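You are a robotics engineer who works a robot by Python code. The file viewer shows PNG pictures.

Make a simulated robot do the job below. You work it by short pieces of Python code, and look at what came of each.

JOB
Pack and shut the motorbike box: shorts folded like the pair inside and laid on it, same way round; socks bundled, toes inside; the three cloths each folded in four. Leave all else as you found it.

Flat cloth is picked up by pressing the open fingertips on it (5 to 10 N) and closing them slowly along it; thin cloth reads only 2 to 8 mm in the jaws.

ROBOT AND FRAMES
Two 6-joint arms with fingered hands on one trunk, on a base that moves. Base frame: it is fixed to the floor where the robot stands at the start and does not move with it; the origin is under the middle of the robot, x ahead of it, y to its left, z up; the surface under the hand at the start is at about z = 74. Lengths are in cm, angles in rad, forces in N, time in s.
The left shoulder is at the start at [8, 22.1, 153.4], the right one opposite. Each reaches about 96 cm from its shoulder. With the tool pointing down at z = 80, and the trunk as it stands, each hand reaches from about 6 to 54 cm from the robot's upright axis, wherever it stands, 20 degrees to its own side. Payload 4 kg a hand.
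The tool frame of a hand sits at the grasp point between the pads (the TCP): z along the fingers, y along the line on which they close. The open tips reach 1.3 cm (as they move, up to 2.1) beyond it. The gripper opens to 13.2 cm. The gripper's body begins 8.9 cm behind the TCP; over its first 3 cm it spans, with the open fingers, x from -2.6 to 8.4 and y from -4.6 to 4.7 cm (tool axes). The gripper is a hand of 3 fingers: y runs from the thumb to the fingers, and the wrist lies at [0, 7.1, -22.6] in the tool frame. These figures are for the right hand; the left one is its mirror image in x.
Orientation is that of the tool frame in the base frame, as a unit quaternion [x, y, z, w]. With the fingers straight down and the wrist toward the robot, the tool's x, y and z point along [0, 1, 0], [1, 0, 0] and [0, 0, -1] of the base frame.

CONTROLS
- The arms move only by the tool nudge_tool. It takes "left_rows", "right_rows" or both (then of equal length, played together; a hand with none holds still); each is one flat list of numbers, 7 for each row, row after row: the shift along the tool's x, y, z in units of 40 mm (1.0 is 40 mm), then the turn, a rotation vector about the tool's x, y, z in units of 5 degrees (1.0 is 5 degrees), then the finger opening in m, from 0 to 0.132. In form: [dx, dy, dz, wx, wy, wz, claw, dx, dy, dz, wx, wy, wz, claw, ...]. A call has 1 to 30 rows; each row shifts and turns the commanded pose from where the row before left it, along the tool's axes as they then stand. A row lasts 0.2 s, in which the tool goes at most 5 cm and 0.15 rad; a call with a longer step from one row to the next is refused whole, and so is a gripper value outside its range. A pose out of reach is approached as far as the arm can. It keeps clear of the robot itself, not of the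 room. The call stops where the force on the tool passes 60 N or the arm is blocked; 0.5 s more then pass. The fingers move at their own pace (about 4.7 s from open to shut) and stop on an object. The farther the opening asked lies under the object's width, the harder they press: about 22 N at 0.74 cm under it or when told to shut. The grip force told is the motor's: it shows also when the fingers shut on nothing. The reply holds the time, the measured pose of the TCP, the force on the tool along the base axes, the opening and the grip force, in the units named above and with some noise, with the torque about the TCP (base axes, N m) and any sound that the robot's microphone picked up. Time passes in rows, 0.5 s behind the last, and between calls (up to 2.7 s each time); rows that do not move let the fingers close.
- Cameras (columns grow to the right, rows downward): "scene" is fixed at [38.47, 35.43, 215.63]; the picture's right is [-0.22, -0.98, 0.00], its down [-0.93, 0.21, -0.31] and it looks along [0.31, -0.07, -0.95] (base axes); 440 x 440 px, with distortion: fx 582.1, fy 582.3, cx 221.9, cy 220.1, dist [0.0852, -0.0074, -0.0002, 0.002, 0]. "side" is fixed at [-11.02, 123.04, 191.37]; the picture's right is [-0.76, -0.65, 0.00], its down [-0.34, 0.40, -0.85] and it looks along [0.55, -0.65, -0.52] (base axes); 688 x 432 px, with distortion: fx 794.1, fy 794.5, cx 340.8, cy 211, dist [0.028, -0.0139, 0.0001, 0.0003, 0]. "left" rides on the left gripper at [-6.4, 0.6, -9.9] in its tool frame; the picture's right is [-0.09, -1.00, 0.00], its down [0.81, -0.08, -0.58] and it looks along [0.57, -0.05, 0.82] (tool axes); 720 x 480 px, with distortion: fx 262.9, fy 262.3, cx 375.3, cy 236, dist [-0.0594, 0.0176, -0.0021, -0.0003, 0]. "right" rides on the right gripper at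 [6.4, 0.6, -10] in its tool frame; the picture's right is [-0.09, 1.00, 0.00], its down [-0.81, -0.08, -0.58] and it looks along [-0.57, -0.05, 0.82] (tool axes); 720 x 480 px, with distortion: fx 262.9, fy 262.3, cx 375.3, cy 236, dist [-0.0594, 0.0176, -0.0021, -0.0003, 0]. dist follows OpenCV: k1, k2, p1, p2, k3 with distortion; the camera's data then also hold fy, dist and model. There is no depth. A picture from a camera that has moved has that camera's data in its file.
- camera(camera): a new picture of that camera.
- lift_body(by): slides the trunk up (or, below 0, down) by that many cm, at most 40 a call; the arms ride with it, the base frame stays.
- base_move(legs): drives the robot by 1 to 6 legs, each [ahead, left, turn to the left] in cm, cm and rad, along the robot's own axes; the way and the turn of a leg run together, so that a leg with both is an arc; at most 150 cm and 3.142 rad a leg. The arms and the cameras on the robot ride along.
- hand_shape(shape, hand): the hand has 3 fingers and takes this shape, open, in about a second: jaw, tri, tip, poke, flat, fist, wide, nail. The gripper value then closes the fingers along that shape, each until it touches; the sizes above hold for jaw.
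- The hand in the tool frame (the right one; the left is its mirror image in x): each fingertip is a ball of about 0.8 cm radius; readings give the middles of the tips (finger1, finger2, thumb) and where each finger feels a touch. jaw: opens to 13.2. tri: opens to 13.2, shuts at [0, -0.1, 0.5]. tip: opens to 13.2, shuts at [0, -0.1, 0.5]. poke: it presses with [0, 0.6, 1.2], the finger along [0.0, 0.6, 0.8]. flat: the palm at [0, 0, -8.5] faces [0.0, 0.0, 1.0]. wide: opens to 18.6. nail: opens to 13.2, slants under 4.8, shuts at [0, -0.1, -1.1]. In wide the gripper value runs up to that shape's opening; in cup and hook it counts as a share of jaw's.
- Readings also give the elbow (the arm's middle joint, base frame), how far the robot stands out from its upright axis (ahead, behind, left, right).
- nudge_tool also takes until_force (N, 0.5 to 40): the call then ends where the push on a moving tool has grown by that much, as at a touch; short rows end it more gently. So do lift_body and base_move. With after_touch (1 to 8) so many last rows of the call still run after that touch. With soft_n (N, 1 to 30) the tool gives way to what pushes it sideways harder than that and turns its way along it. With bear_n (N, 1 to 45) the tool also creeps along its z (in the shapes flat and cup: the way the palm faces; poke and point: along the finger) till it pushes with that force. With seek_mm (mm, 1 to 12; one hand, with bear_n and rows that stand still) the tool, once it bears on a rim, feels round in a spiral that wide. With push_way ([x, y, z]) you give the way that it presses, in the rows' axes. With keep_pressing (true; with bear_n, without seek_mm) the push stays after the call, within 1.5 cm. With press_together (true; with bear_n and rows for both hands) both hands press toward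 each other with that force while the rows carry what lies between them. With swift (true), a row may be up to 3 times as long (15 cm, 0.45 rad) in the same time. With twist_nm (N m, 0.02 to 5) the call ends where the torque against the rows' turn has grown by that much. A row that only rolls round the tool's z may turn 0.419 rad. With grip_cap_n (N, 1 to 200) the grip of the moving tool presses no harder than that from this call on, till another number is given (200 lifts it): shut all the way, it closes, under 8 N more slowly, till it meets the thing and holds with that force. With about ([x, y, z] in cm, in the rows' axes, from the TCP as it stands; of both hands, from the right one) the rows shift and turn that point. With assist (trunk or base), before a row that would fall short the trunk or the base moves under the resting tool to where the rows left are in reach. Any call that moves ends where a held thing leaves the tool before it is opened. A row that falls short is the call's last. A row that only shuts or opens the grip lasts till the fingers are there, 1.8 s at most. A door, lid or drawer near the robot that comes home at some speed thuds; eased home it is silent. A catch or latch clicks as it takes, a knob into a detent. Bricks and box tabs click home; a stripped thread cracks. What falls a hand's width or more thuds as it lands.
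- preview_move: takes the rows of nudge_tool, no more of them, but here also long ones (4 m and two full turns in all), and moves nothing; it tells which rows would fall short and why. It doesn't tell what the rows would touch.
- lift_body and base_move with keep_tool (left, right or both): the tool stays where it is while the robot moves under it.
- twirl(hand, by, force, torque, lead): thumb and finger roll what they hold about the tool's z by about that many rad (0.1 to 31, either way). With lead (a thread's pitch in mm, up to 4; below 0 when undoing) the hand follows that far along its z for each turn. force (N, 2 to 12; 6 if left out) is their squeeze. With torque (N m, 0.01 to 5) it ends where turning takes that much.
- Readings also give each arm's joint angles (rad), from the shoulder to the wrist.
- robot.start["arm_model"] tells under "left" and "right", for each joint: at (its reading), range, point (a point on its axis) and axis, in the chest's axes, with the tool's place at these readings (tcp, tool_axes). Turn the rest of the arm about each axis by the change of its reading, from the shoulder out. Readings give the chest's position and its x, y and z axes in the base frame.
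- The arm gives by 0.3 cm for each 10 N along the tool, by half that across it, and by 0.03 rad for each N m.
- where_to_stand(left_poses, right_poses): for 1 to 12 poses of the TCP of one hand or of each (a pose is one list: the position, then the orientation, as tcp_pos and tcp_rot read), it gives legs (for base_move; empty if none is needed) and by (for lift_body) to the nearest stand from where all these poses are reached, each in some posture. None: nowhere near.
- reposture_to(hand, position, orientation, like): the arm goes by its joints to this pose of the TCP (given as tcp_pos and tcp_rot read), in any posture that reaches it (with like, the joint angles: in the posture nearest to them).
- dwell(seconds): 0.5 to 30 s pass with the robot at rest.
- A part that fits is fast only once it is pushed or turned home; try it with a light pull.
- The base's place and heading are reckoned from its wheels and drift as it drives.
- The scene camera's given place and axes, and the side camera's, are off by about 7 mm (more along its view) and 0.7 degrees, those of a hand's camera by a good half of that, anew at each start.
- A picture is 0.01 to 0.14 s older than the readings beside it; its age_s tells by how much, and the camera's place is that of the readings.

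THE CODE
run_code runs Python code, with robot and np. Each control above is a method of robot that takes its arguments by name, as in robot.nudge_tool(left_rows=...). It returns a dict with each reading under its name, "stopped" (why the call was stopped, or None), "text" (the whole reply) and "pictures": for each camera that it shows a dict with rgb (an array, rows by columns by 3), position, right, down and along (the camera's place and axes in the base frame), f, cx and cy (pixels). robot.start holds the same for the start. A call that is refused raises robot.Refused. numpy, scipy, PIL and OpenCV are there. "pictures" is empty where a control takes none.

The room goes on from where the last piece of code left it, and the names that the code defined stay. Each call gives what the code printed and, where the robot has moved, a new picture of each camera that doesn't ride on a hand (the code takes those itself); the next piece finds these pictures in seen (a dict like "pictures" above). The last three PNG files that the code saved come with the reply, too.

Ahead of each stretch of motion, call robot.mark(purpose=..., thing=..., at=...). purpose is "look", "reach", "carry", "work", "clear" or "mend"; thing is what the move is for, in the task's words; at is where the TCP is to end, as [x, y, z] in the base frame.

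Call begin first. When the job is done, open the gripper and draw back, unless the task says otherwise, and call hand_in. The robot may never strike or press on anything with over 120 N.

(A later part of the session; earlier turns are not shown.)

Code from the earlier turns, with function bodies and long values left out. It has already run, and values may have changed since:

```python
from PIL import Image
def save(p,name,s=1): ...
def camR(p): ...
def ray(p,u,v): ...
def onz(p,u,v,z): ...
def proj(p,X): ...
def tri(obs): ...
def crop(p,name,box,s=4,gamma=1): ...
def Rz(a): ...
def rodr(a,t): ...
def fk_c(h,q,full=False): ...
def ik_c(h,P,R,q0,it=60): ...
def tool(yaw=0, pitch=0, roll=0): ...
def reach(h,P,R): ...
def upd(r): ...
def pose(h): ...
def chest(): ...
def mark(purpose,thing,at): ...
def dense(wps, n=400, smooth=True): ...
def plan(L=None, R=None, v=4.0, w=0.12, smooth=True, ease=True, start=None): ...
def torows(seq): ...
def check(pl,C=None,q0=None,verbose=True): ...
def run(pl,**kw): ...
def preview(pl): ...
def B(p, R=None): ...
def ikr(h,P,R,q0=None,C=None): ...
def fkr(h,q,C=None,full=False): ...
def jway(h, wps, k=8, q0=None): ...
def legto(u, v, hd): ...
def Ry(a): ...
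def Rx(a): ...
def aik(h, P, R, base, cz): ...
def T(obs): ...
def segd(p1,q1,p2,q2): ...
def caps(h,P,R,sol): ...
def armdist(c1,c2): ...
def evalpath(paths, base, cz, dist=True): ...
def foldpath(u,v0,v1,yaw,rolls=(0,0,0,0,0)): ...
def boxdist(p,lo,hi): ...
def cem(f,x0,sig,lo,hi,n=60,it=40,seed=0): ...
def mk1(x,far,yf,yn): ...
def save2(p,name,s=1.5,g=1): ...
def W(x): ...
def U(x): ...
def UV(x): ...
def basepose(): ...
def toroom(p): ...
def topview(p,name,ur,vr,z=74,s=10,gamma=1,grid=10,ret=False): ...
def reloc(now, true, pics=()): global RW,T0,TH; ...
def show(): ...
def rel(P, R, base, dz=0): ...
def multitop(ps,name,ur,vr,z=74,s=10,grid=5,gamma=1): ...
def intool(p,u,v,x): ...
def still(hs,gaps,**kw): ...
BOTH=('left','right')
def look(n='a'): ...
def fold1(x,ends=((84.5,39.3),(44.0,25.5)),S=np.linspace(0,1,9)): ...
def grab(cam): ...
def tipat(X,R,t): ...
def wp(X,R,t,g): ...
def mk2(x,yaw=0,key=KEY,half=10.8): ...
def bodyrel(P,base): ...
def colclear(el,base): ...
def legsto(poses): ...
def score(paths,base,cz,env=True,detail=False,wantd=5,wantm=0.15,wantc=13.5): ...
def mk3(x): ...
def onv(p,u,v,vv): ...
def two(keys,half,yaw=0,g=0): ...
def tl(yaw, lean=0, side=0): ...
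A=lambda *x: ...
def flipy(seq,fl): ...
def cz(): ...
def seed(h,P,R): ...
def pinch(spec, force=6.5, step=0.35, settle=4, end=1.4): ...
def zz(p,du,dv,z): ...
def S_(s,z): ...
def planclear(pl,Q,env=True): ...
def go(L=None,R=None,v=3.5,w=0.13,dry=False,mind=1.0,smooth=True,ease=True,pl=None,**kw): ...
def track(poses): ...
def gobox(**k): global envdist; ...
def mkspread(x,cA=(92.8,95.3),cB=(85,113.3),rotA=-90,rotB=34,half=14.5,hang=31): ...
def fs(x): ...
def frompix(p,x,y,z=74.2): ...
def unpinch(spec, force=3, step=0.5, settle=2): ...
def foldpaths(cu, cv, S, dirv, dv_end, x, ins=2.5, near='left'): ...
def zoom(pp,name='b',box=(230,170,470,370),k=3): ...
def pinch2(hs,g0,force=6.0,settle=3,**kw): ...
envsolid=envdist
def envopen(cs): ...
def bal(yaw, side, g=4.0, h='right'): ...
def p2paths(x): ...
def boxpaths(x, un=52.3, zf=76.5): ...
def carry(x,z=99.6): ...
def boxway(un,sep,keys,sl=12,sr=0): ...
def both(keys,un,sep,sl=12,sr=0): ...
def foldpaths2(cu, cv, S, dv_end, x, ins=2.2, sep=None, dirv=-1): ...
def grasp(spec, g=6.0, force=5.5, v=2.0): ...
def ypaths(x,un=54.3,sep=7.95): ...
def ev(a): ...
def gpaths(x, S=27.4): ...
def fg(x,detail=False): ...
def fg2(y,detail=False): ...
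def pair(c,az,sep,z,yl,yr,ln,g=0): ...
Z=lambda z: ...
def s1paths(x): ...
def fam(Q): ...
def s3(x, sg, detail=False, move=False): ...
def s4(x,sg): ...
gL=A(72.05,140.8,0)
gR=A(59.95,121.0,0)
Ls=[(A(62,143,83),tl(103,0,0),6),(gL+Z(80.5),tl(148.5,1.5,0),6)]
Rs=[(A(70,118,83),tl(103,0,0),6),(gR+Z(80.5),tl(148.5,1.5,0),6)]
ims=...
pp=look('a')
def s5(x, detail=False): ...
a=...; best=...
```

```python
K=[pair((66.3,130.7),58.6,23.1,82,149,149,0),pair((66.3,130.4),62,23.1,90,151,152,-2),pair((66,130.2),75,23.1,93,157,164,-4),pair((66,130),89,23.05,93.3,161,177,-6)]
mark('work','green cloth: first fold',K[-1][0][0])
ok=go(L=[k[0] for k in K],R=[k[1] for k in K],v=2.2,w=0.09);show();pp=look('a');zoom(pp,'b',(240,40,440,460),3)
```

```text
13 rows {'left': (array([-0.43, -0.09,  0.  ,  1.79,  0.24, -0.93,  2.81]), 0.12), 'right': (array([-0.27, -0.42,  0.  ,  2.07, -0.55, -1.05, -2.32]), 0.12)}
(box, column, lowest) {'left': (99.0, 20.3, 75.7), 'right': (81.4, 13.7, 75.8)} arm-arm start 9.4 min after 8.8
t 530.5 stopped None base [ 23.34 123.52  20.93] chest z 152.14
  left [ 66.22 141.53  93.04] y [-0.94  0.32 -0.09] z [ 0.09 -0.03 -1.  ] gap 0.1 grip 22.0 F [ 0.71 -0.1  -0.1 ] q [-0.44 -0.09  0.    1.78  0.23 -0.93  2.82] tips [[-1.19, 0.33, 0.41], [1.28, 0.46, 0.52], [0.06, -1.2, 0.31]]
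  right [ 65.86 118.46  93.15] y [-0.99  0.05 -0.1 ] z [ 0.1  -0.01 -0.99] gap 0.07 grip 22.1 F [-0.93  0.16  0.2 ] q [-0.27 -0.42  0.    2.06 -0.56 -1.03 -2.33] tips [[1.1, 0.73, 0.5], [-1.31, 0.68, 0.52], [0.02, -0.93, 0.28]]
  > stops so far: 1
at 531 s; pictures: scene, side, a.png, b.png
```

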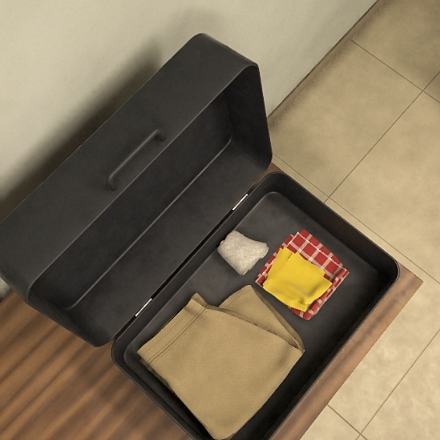

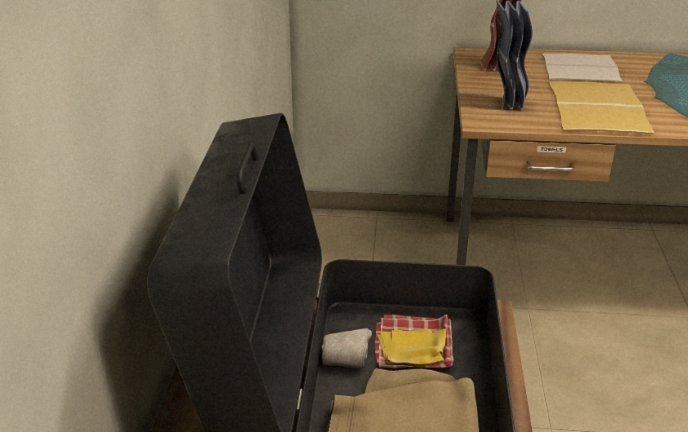

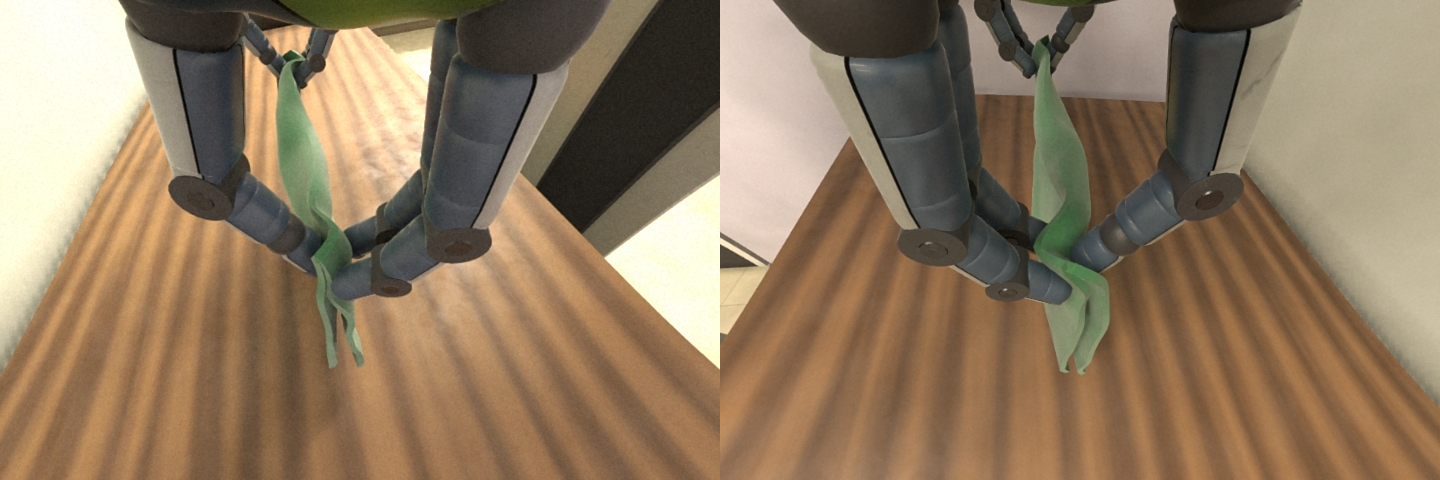

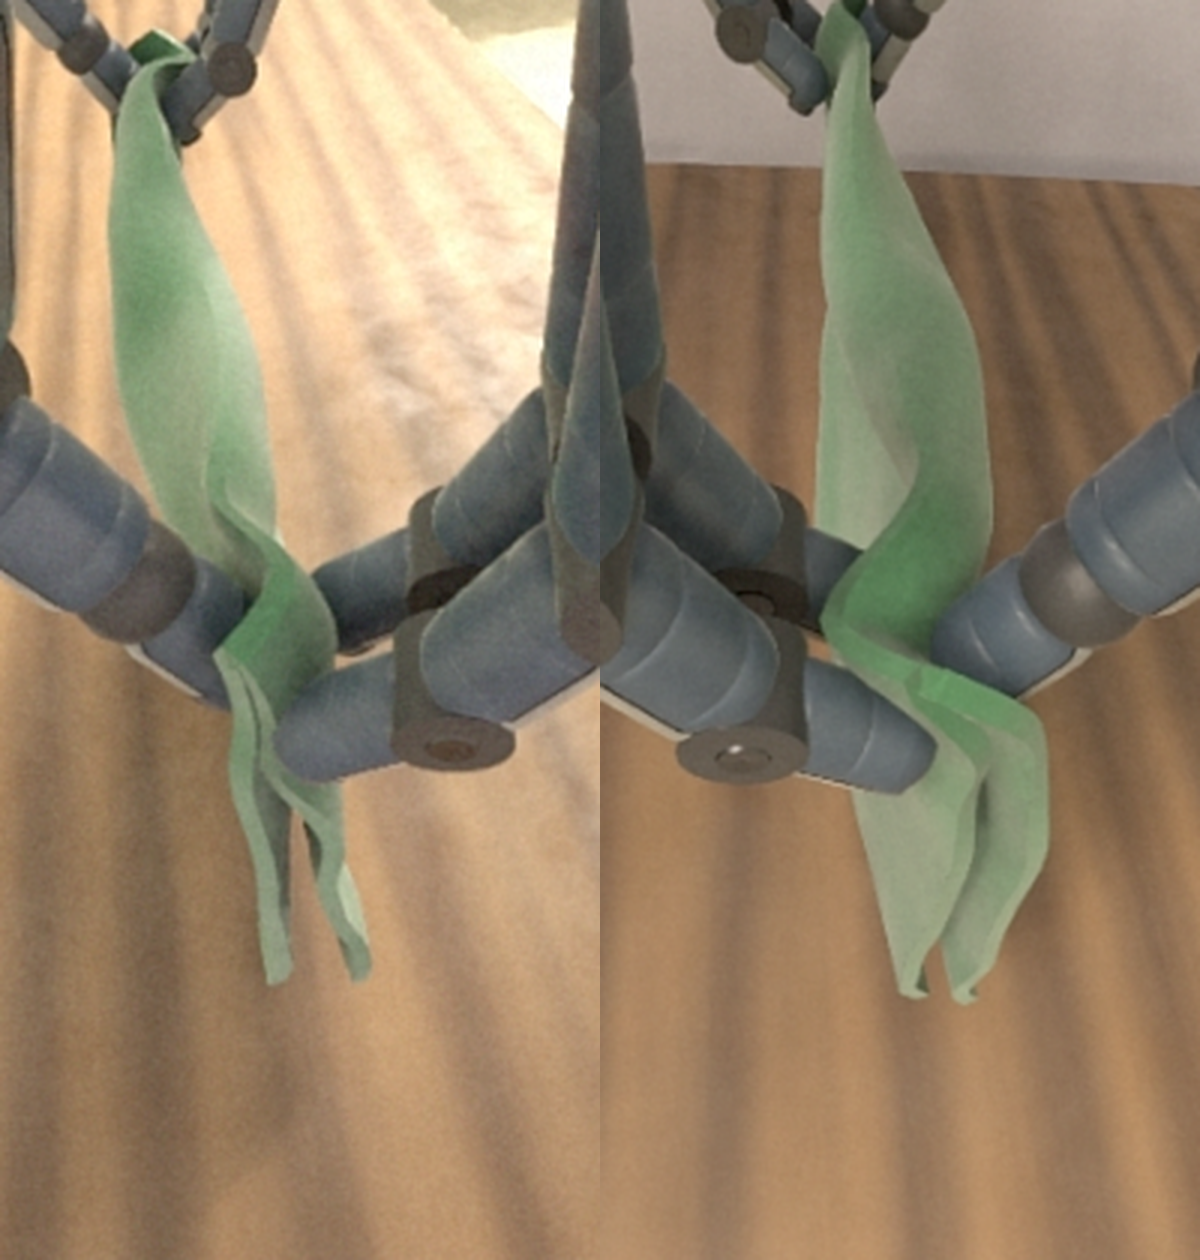

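```python
K=[pair((u,130),89,23.05,z,161,177,ln) for u,z,ln in[(63.3,90,-6),(57.5,83.7,-7),(52.5,78.8,-8),(49.5,76.9,-8)]]
mark('work','green cloth: first fold',K[-1][0][0])
ok=go(L=[k[0] for k in K],R=[k[1] for k in K],v=2.0);show();p1=look('a')
if ok:
    mark('clear','green cloth',(47,141.5,82))
    k=pair((48.6,130),89,23.05,77.2,161,177,-8,3.4);go(L=[k[0]],R=[k[1]],v=0.2,ease=False)
    K=[pair((45.8,130),89,23.05,78.0,161,177,-8,3.6),pair((46.3,130),89,23.05,81.5,158,172,-6,5)]
    go(L=[k[0] for k in K],R=[k[1] for k in K],v=1.6);show()
pp=look('b');multitop([pp['left'],pp['right']],'c.png',(38,76),(110,150),z=74.8,s=17)
```

```text
13 rows {'left': (array([-0.48, -0.42,  0.  ,  1.55,  0.48, -0.35,  2.55]), 0.05), 'right': (array([-1.15, -0.52,  0.  ,  1.61, -0.9 , -1.25, -1.21]), 0.12)}
(box, column, lowest) {'left': (99.0, 16.3, 76.9), 'right': (74.9, 13.7, 76.9)} arm-arm start 13.3 min after 13.3
t 535.7 stopped None base [ 23.34 123.53  20.93] chest z 152.14
  left [ 49.69 141.41  76.92] y [-0.94  0.32 -0.14] z [ 0.13 -0.05 -0.99] gap 0.1 grip 21.9 F [ 1.06 -0.01  0.6 ] q [-0.49 -0.41  0.    1.54  0.48 -0.34  2.55] tips [[-1.19, 0.33, 0.41], [1.28, 0.46, 0.52], [0.06, -1.2, 0.31]]
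  right [ 49.25 118.35  76.86] y [-0.99  0.05 -0.14] z [ 0.14 -0.01 -0.99] gap 0.07 grip 22.2 F [-0.52  0.46  0.4 ] q [-1.14 -0.52  0.    1.6  -0.9  -1.24 -1.21] tips [[1.1, 0.73, 0.5], [-1.31, 0.68, 0.52], [0.02, -0.93, 0.28]]
  > stops so far: 1
5 rows {'left': (array([-0.49, -0.44,  0.  ,  1.58,  0.47, -0.34,  2.56]), 0.01), 'right': (array([-1.21, -0.52,  0.  ,  1.62, -0.88, -1.3 , -1.18]), 0.01)}
(box, column, lowest) {'left': (99.0, 16.4, 76.9), 'right': (74.7, 25.5, 76.9)} arm-arm start 13.5 min after 13.4
6 rows {'left': (array([-0.49, -0.53,  0.  ,  1.78,  0.4 , -0.5 ,  2.6 ]), 0.07), 'right': (array([-1.31, -0.56,  0.  ,  1.8 , -0.77, -1.5 , -1.16]), 0.1)}
(box, column, lowest) {'left': (99.0, 16.5, 77.2), 'right': (73.7, 26.4, 77.2)} arm-arm start 13.4 min after 13.3
t 539.0 stopped None base [ 23.34 123.53  20.93] chest z 152.14
  left [ 46.42 141.52  81.49] y [-0.92  0.37 -0.11] z [ 0.1  -0.04 -0.99] gap 4.99 grip 0.0 F [-0.58  0.25 -0.8 ] q [-0.49 -0.53  0.    1.77  0.41 -0.49  2.59] tips [[-1.16, 3.28, 0.46], [1.19, 3.27, 0.52], [-0.02, -3.39, 0.37]]
  right [ 46.07 118.49  81.49] y [-0.98  0.14 -0.12] z [ 0.11 -0.02 -0.99] gap 4.99 grip 0.1 F [-0.41  0.9   0.  ] q [-1.33 -0.56  0.    1.78 -0.78 -1.51 -1.15] tips [[1.21, 3.29, 0.58], [-1.2, 3.18, 0.47], [-0.05, -3.37, 0.44]]
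  > stops so far: 1
at 539 s; pictures: scene, side, a.png, b.png, c.png
```

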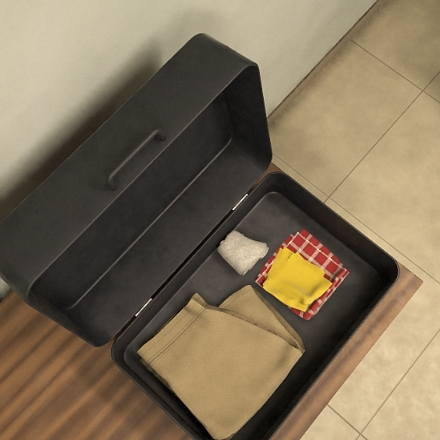

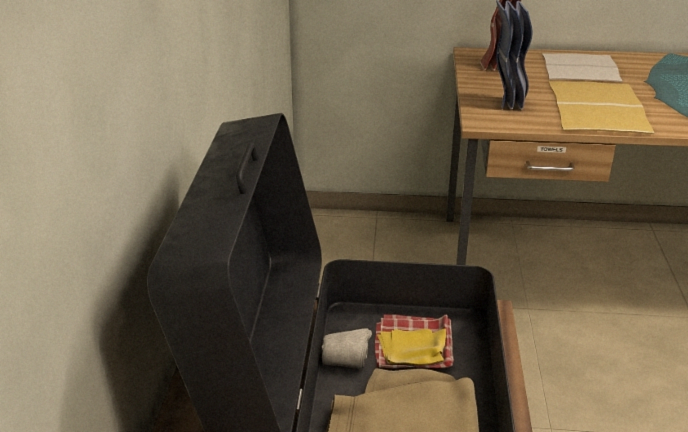

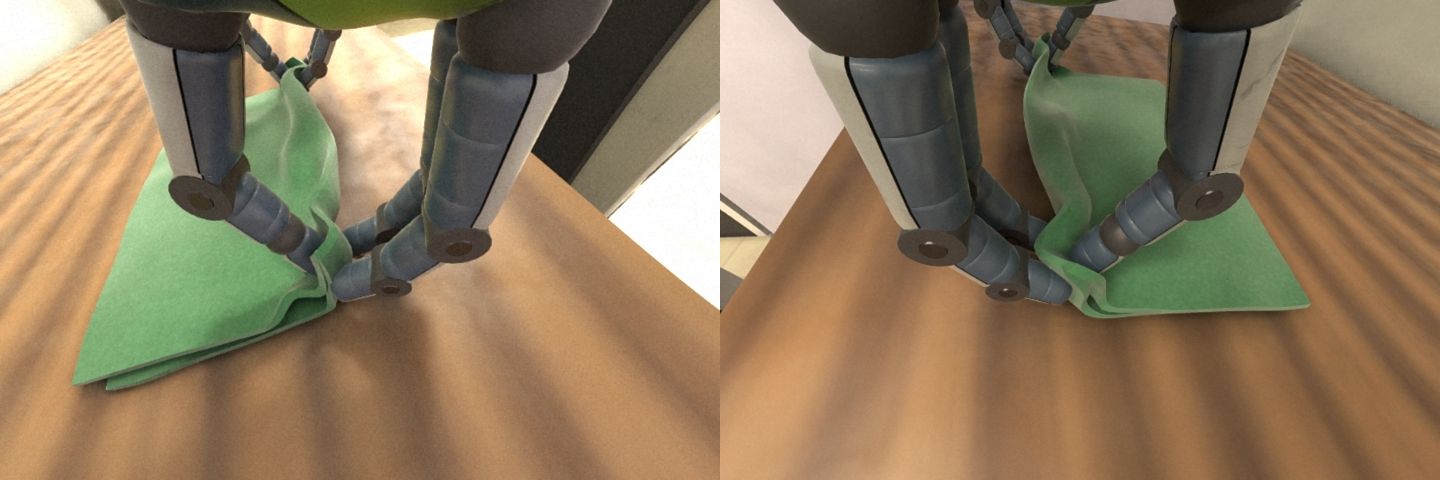

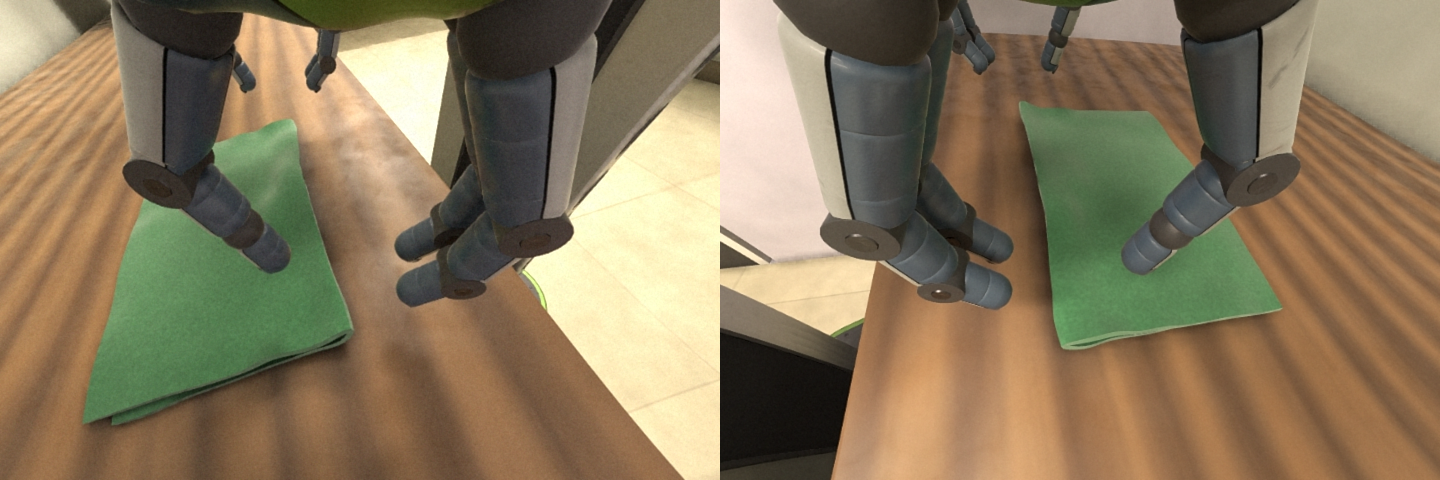

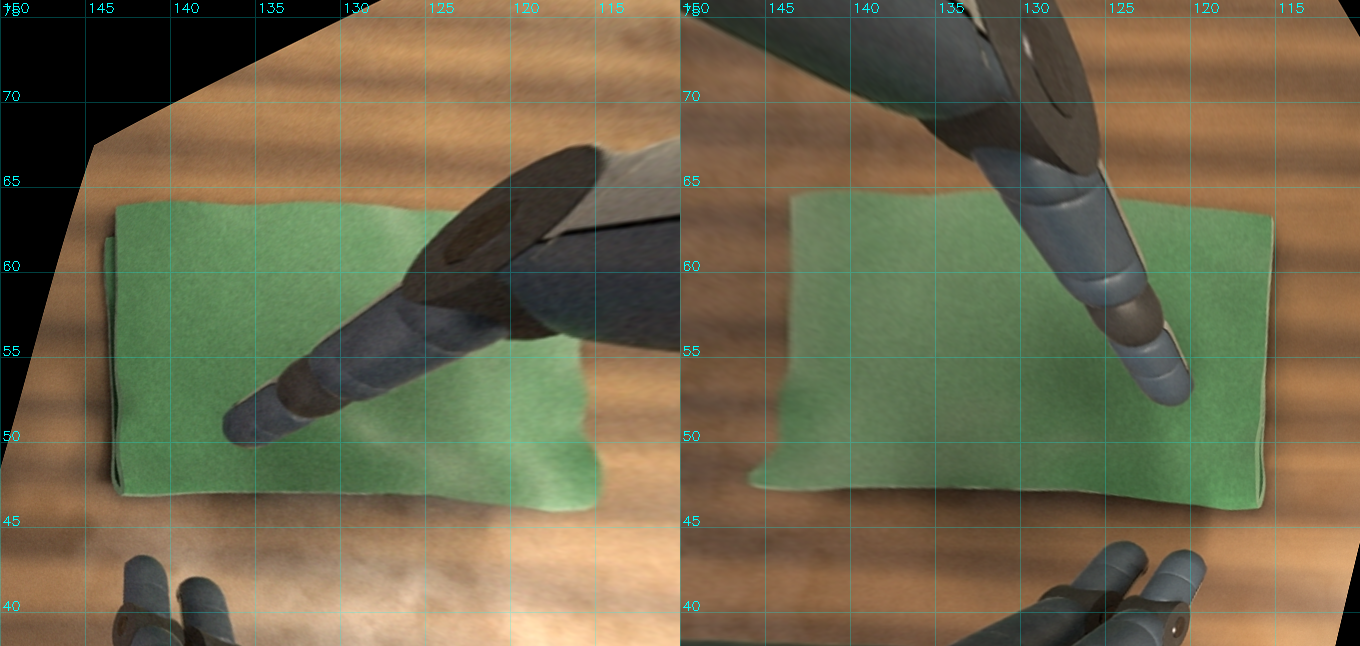

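```python
def q2(x): return {'left':[(A(60.4,129.25,z),tl(88.3,3,x[0])) for z in(76.2,82)],'right':[(A(48.9,129.6,z),tl(88.3,3,-x[1])) for z in(76.2,82)]}
def f(x):
    r_=score(q2(x),x[2:5],157.5,env=False,wantm=0.2,wantc=13.5,wantd=2.3,detail=True)
    return r_[0]+fam(r_[4])+0.002*(x[:2]**2).sum()+0.002*np.hypot(x[2]-23.3,x[3]-123.5)+0.001*abs(x[4]-21)
c,x=cem(f,[9,12,23,131,-5],[3,3,2,2,10],[0,0,5,100,-60],[16,16,24.5,133,30],n=60,it=22)
r_=score(q2(x),x[2:5],157.5,env=False,detail=True);print(round(c,2),x.round(1),np.round([r_[1],r_[2],r_[5]],2))
for h in BOTH: print('  ',h,np.round(r_[4][h],2)[:,[0,1,3,4,5,6]].tolist())
xq=x.copy()
```

```text
0.74 [ 10.3  15.7  24.5 133.    6.8] [ 0.22  2.31 20.52]
   left [[-0.66, 0.36, 0.52, 0.87, -0.88, 1.58], [-0.66, 0.18, 1.0, 0.73, -1.09, 1.83]]
   right [[-1.12, -0.17, 1.18, -0.39, -1.6, -0.09], [-1.12, -0.26, 1.46, -0.39, -1.78, -0.16]]
at 539 s; pictures: none, as the robot has not moved
```

```python
mark('reach','green cloth: second fold line',(60.4,129.25,76.2))
upd(robot.lift_body(by=5.2))
lg,_=legsto([(24.5,133,6)]);upd(robot.base_move(legs=lg));show()
p1=look('a');multitop([p1['left'],p1['right']],'c.png',(30,76),(108,152),z=74.8,s=15)
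```

```text
t 542.5 stopped None base [ 23.95 132.62   6.09] chest z 157.35
  left [ 51.3  144.11  86.74] y [-0.79  0.6  -0.1 ] z [ 0.08 -0.06 -0.99] gap 4.99 grip 0.1 F [ 0.41  0.31 -0.2 ] q [-0.49 -0.53  0.    1.77  0.41 -0.49  2.59] tips [[-1.16, 3.28, 0.46], [1.19, 3.27, 0.52], [-0.02, -3.39, 0.37]]
  right [ 45.08 121.91  86.67] y [-0.92  0.38 -0.12] z [ 0.11 -0.04 -0.99] gap 4.99 grip 0.0 F [-0.37  0.19  0.4 ] q [-1.33 -0.56  0.    1.78 -0.78 -1.51 -1.15] tips [[1.21, 3.29, 0.58], [-1.2, 3.18, 0.47], [-0.05, -3.37, 0.44]]
  > stops so far: 1
at 542 s; pictures: scene, side, a.png, c.png
```

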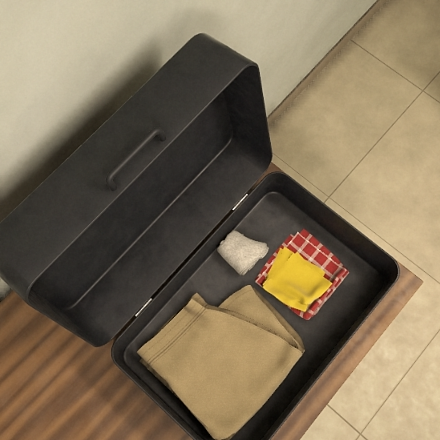

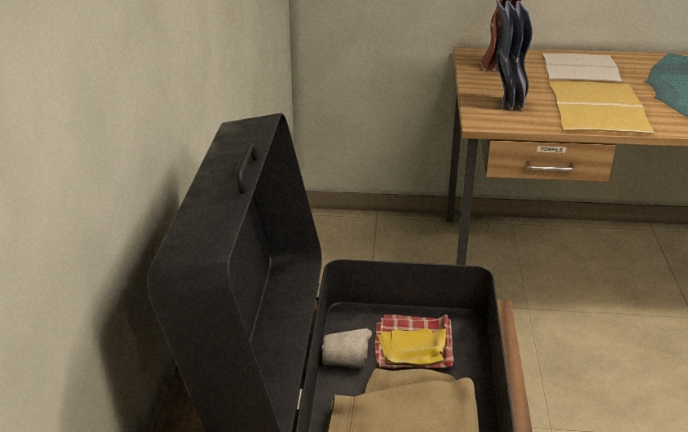

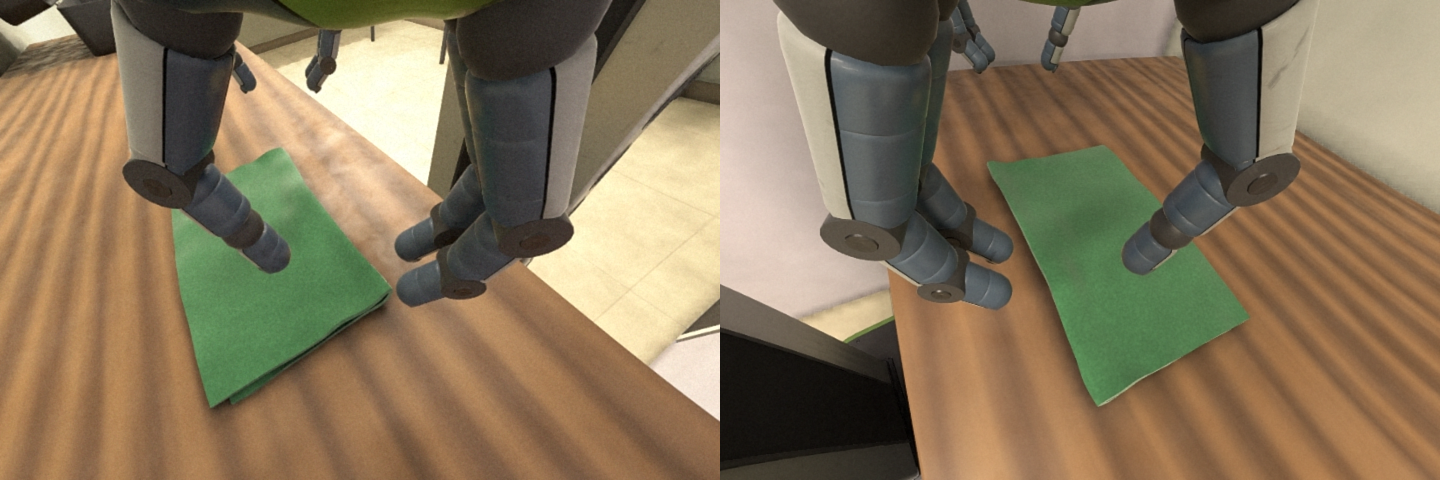

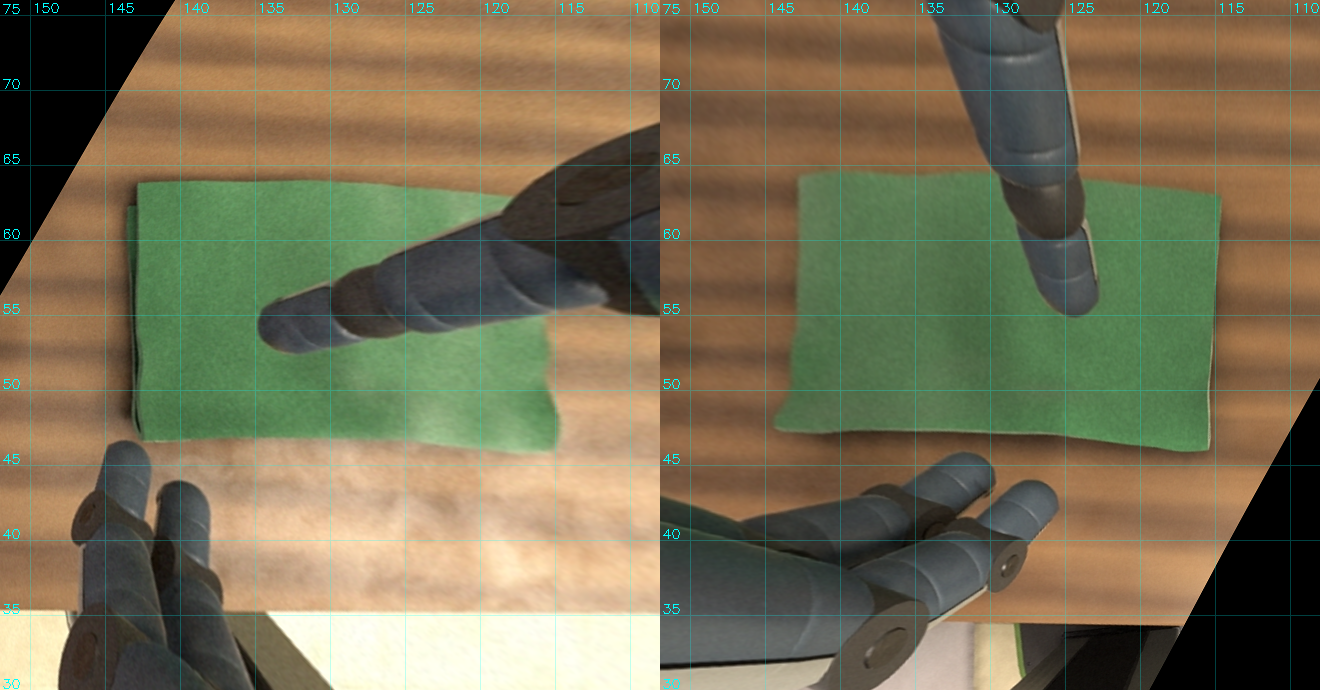

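```python
RL,dL,_=bal(88.3,10.5);RR,dR,_=bal(88.3,-16)
pL=A(60.5,128.85,74.75+dL);pR=A(49.0,129.15,74.75+dR);print(pL,pR)
Ls=[(A(59,138,85),tl(115,0,6),6),(pL+[0,0,4.5],RL,6)];Rs=[(A(46,125,85),tl(122,0,-9),6),(pR+[0,0,4.5],RR,6)]
if go(L=Ls,R=Rs,dry=True):
    go(L=Ls,R=Rs)
    show();pp=look('a');multitop([pp['left'],pp['right']],'b.png',(40,72),(110,148),z=74.9,s=19)
```

```text
[ 60.5  128.85  76.11] [ 49.   129.15  76.16]
11 rows {'left': (array([-0.64,  0.22,  0.  ,  0.91,  0.75, -1.06,  1.79]), 0.15), 'right': (array([-1.11, -0.24,  0.  ,  1.41, -0.4 , -1.71, -0.16]), 0.11)}
(box, column, lowest) {'left': (99.0, 15.7, 80.6), 'right': (81.8, 20.9, 80.7)} arm-arm start 13.3 min after 3.1
11 rows {'left': (array([-0.64,  0.22,  0.  ,  0.91,  0.75, -1.06,  1.79]), 0.15), 'right': (array([-1.11, -0.24,  0.  ,  1.41, -0.4 , -1.71, -0.16]), 0.11)}
(box, column, lowest) {'left': (99.0, 15.7, 80.6), 'right': (81.8, 20.9, 80.7)} arm-arm start 13.3 min after 3.1
t 545.3 stopped None base [ 23.95 132.61   6.09] chest z 157.35
  left [ 60.56 128.91  80.61] y [0.03 1.   0.06] z [-0.18  0.06 -0.98] gap 6.0 grip 0.1 F [-2.42  1.34  1.6 ] q [-0.65  0.22  0.    0.9   0.74 -1.04  1.79] tips [[-1.25, 3.78, 0.54], [1.2, 3.8, 0.54], [0.0, -3.91, 0.4]]
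  right [ 49.03 129.18  80.67] y [0.04 1.   0.08] z [ 0.28  0.06 -0.96] gap 5.93 grip 0.0 F [1.06 1.2  1.6 ] q [-1.11 -0.24  0.    1.4  -0.4  -1.71 -0.15] tips [[1.17, 3.75, 0.48], [-1.18, 3.73, 0.51], [-0.04, -3.91, 0.41]]
  > stops so far: 1
at 545 s; pictures: scene, side, a.png, b.png
```

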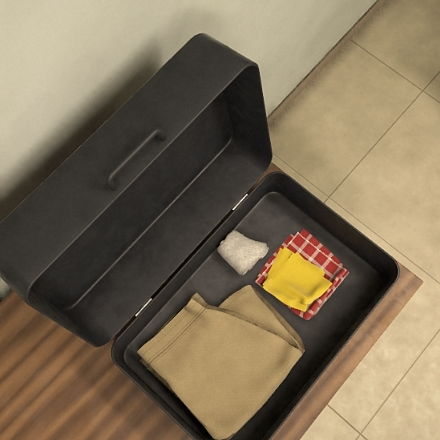

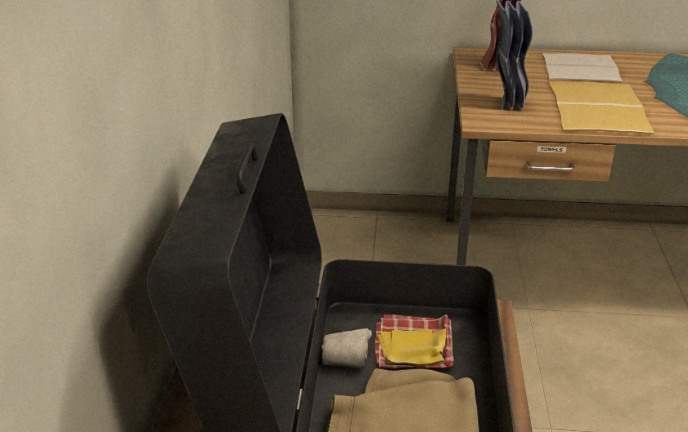

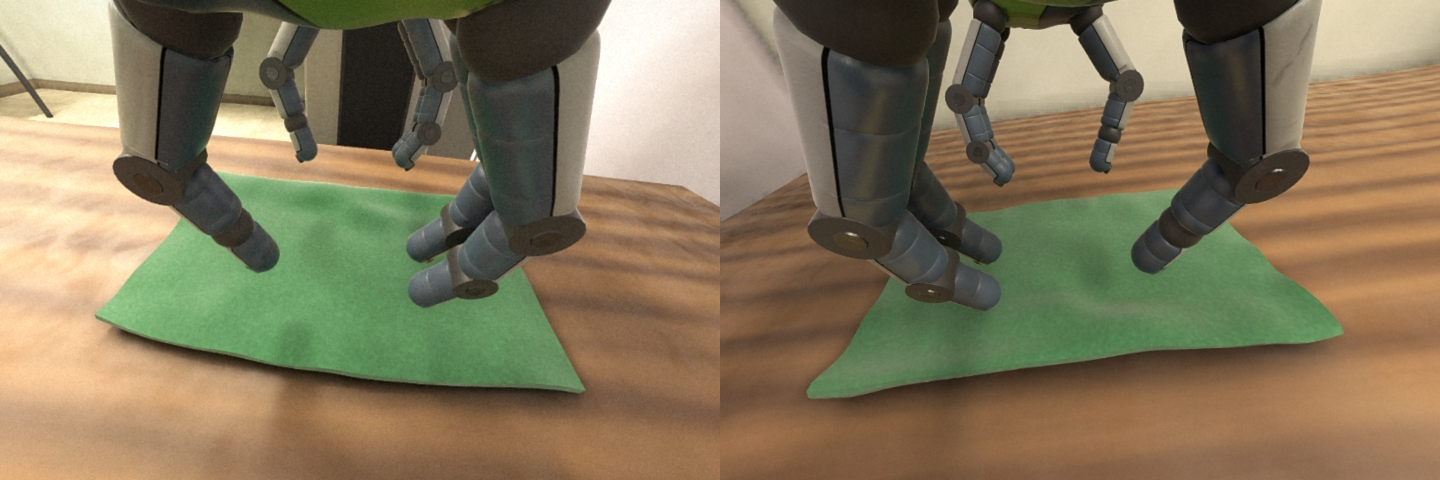

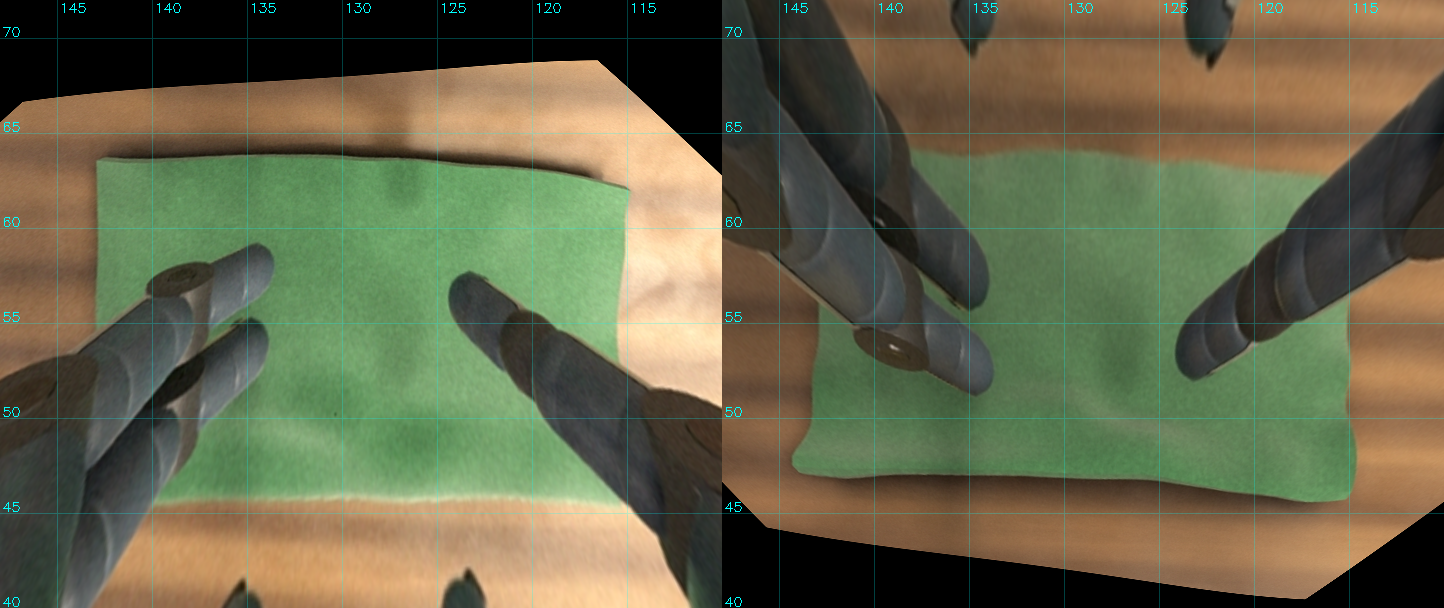

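```python
mark('work','green cloth: pinch the second fold line',(60.3,128.9,76.1))
ok=grasp({'left':(A(60.3,128.9,76.3),RL),'right':(A(49.0,129.2,76.35),RR)},g=6.6,force=6.0,v=1.5)
pp=look('a');zoom(pp)
```

```text
4 rows {'left': (array([-0.65,  0.35,  0.  ,  0.55,  0.86, -0.89,  1.6 ]), 0.13), 'right': (array([-1.11, -0.17,  0.  ,  1.2 , -0.4 , -1.58, -0.1 ]), 0.07)}
(box, column, lowest) {'left': (99.0, 27.6, 76.3), 'right': (91.3, 20.5, 76.4)} arm-arm start 2.9 min after 3.3
t 546.6 stopped None base [ 23.95 132.61   6.09] chest z 157.36
  left [ 60.35 128.86  76.29] y [0.03 1.   0.06] z [-0.18  0.06 -0.98] gap 6.48 grip 0.1 F [-2.14  1.5   3.1 ] q [-0.65  0.36  0.    0.52  0.87 -0.88  1.58] tips [[-1.21, 4.03, 0.5], [1.19, 4.14, 0.55], [0.01, -4.16, 0.38]]
  right [ 49.05 129.24  76.39] y [0.02 1.   0.08] z [ 0.28  0.07 -0.96] gap 6.53 grip 0.0 F [0.36 1.15 2.6 ] q [-1.11 -0.17  0.    1.19 -0.4  -1.57 -0.1 ] tips [[1.16, 4.1, 0.51], [-1.23, 3.99, 0.46], [0.01, -4.2, 0.38]]
  > stops so far: 1
t 550.6 stopped None base [ 23.95 132.6    6.03] chest z 157.35
  left [ 60.25 128.93  76.02] y [0.03 1.   0.06] z [-0.19  0.07 -0.98] gap 0.96 grip 21.8 F [-4.02  2.1   5.1 ] q [-0.65  0.39  0.    0.46  0.88 -0.87  1.56] tips [[-1.16, 0.78, 0.26], [1.22, 0.48, 0.5], [-0.05, -1.32, 0.18]]
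  right [ 49.21 129.27  76.07] y [0.02 1.   0.09] z [ 0.28  0.08 -0.96] gap 0.67 grip 22.4 F [2.87 0.53 5.8 ] q [-1.1  -0.16  0.    1.17 -0.41 -1.55 -0.11] tips [[1.2, 1.02, 0.42], [-1.26, 0.56, 0.58], [0.0, -1.36, 0.39]]
  > stops so far: 1
at 551 s; pictures: scene, side, a.png, b.png
```

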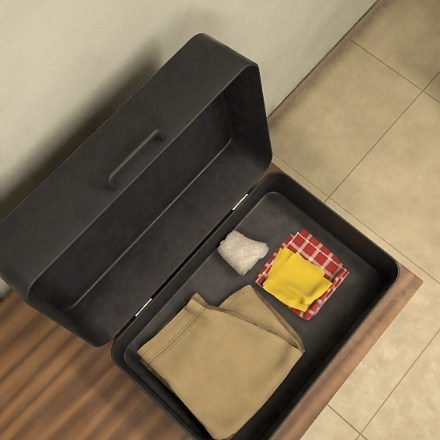

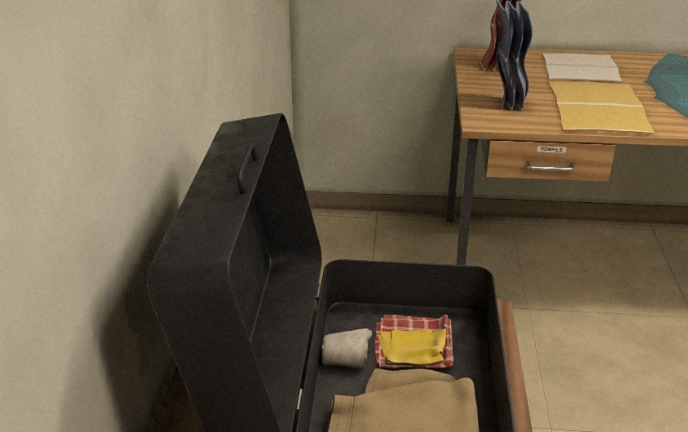

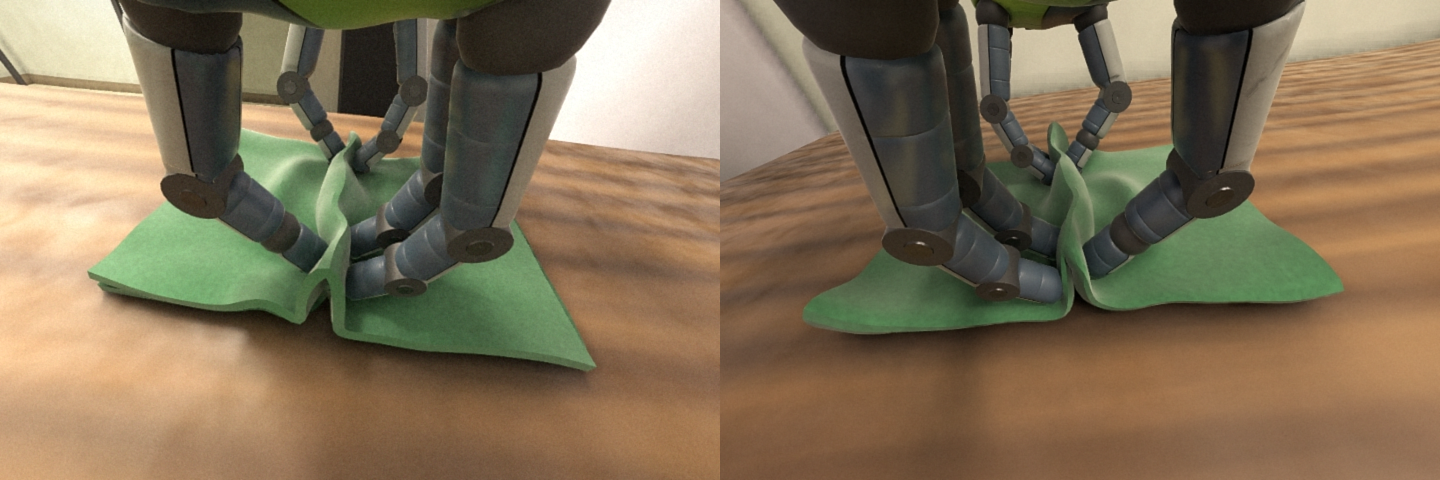

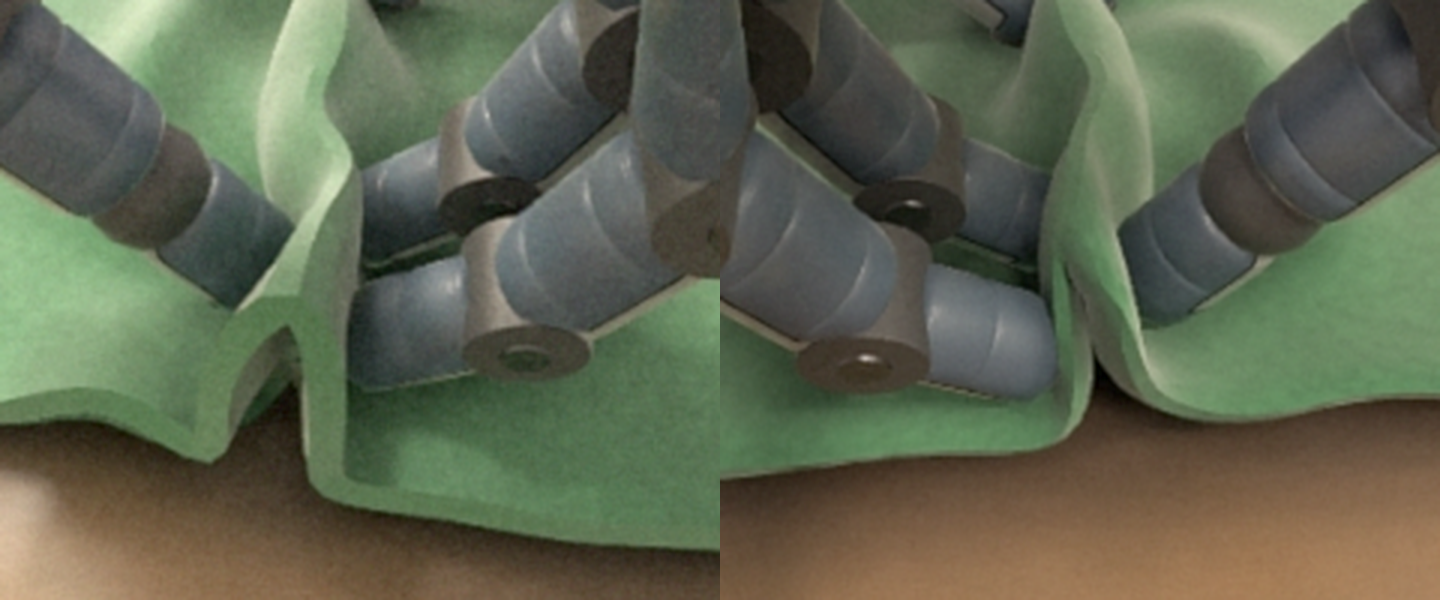

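```python
envdist=envopen
def gbox(un=52.2,sep=11.05,sl=12,sr=-8):
    P={'left':[],'right':[]}
    for v,z,ln in[(-33,102.5,-3),(-35.5,90.5,-8),(-29,83,-14),(-23.5,80,-17),(-20,83,-17)]:
        P['left'].append((A(un+sep,v,z),tl(90,ln,sl)));P['right'].append((A(un,v,z),tl(90,ln,sr)))
    return P
for b in([25,3,-40],[28,5,-40],[22,3,-40],[25,3,-30],[25,0,-30]):
    r_=score(gbox(),b,cz(),env=True,detail=True);print(b,np.round([r_[1],r_[2],r_[3],r_[5]],2),np.round(r_[4]['left'],2)[:,3].tolist())
envdist=envsolid
bB=np.array([25,1,-33.])
C={'left':rel(A(48+11.05,-31,102.5),tl(90,-2,12),bB),'right':rel(A(48,-31,102.5),tl(90,-2,-10),bB)};print({h:(C[h][0].round(1),C[h][1][:,1].round(2)) for h in BOTH})
def pr(c,az,sep,z,ln,sl,sr):
    c=A(c[0],c[1],z);e_=ev(az-90);return (c+e_*sep/2,tl(az,ln,sl),0),(c-e_*sep/2,tl(az,ln,sr),0)
m=(C['left'][0]+C['right'][0])/2;azc=90-bB[2]+basepose()[2]
K=[pr((54.8,129.1),88.3,11.05,81,3,10.5,-16),pr((56,128.5),92,11.05,89,2,10.5,-15),pr((m[:2]+[56,128.5])/2,(92+azc)/2,11.05,96.5,0,11,-13),pr(m[:2],azc,11.05,102.5,-2,12,-10)]
if go(L=[k[0] for k in K],R=[k[1] for k in K],v=2.3,w=0.1,dry=True):
    mark('carry','green cloth',K[-1][0][0])
    ok=go(L=[k[0] for k in K],R=[k[1] for k in K],v=2.3,w=0.1);show();pp=look('a')
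    lg,ed=track([(13,80,-33),(22,1,-33)]);print(np.round(lg,2),ed)
```

```text
[25, 3, -40] [ 0.36  2.72  0.58 19.65] [1.56, 1.1, 0.98, 0.96, 1.21]
[28, 5, -40] [ 0.29  3.87  0.58 18.19] [1.54, 1.08, 0.98, 0.97, 1.23]
[22, 3, -40] [ 0.41  2.16  0.58 21.32] [1.5, 1.03, 0.89, 0.87, 1.14]
[25, 3, -30] [ 0.39  3.02  0.58 17.06] [1.4, 0.89, 0.77, 0.77, 1.08]
[25, 0, -30] [ 0.35  2.34  0.58 17.41] [1.5, 1.03, 0.9, 0.88, 1.15]
{'left': (array([ 70.6, 129.2, 102.5]), array([-0.63,  0.78, -0.03])), 'right': (array([ 62. , 122.2, 102.5]), array([-0.63,  0.78, -0.03]))}
15 rows {'left': (array([-0.52,  0.14,  0.  ,  1.65,  0.5 , -1.22,  2.7 ]), 0.2), 'right': (array([-0.52, -0.37,  0.  ,  2.16, -0.72, -1.57, -1.64]), 0.16)}
(box, column, lowest) {'left': (99.0, 24.8, 76.0), 'right': (88.3, 17.0, 76.1)} arm-arm start 5.0 min after 0.1
NOT RUN, arms near [5.0, 4.6, 3.3, 2.1, 1.2, 0.6, 0.1, 0.3, 0.9, 1.6, 2.4, 3.1, 3.8, 4.6, 4.8, 4.8]
at 551 s; pictures: none, as the robot has not moved
```

```python
K=[pr((55.5,129),91,11.05,80,3,10.5,-16),pr((58,128.3),103,11.05,86,2,10.5,-15),pr((62,127),117,11.05,94,0,11,-13),pr(m[:2],azc,11.05,102.5,-2,12,-10)]
if go(L=[k[0] for k in K],R=[k[1] for k in K],v=2.3,w=0.1,dry=True,mind=2.0):
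    mark('carry','green cloth',K[-1][0][0])
    ok=go(L=[k[0] for k in K],R=[k[1] for k in K],v=2.3,w=0.1);show();pp=look('a')
    lg,ed=track([(13,80,-33),(22,1,-33)]);print(np.round(lg,2),ed)
```

```text
15 rows {'left': (array([-0.52,  0.14,  0.  ,  1.65,  0.5 , -1.22,  2.7 ]), 0.18), 'right': (array([-0.52, -0.37,  0.  ,  2.16, -0.72, -1.57, -1.64]), 0.12)}
(box, column, lowest) {'left': (99.0, 25.3, 76.0), 'right': (88.6, 17.0, 76.1)} arm-arm start 5.0 min after 2.8
15 rows {'left': (array([-0.52,  0.14,  0.  ,  1.65,  0.5 , -1.22,  2.7 ]), 0.18), 'right': (array([-0.52, -0.37,  0.  ,  2.16, -0.72, -1.57, -1.64]), 0.12)}
(box, column, lowest) {'left': (99.0, 25.3, 76.0), 'right': (88.6, 17.0, 76.1)} arm-arm start 5.0 min after 2.8
t 554.1 stopped None base [ 23.95 132.61   6.09] chest z 157.35
  left [ 70.45 129.23 102.47] y [-0.63  0.78 -0.04] z [-0.14 -0.16 -0.98] gap 0.91 grip 21.5 F [-3.54 -1.13  0.3 ] q [-0.52  0.13  0.    1.65  0.5  -1.21  2.69] tips [[-1.18, 0.59, 0.19], [1.22, 0.48, 0.5], [0.0, -1.31, 0.17]]
  right [ 61.95 122.24 102.46] y [-0.63  0.78 -0.04] z [ 0.16  0.08 -0.98] gap 0.62 grip 21.6 F [1.67 2.93 1.  ] q [-0.53 -0.37  0.    2.15 -0.73 -1.56 -1.64] tips [[1.17, 0.94, 0.43], [-1.24, 0.52, 0.47], [0.0, -1.28, 0.28]]
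  > stops so far: 1
left [(71, 118, 99.0), (70, 108, 88.9), (68, 97, 78.3), (66, 87, 68.1), (62, 76, 58.6), (58, 67, 50.1), (53, 57, 41.7), (47, 48, 33.5), (48, 38, 25.2), (49, 28, 18.2), (50, 18, 14.2), (51, 9, 13.9), (53, -1, 13.9), (54, -11, 13.9), (55, -21, 13.1), (56, -31, 12.0)]
right [(62, 112, 85.2), (60, 102, 79.6), (58, 92, 74.5), (55, 83, 66.1), (52, 74, 57.1), (47, 65, 48.6), (42, 56, 40.7), (36, 48, 33.7), (37, 38, 25.3), (38, 28, 18.2), (39, 18, 14.2), (40, 8, 13.9), (42, -1, 13.9), (43, -11, 13.9), (44, -21, 13.9), (45, -31, 13.9)]
base u max 24.6
[[  1.63 -54.77  -0.68]
 [ 50.57 -61.36   0.  ]] 11.977960723592417
at 555 s; pictures: scene, side, a.png
```

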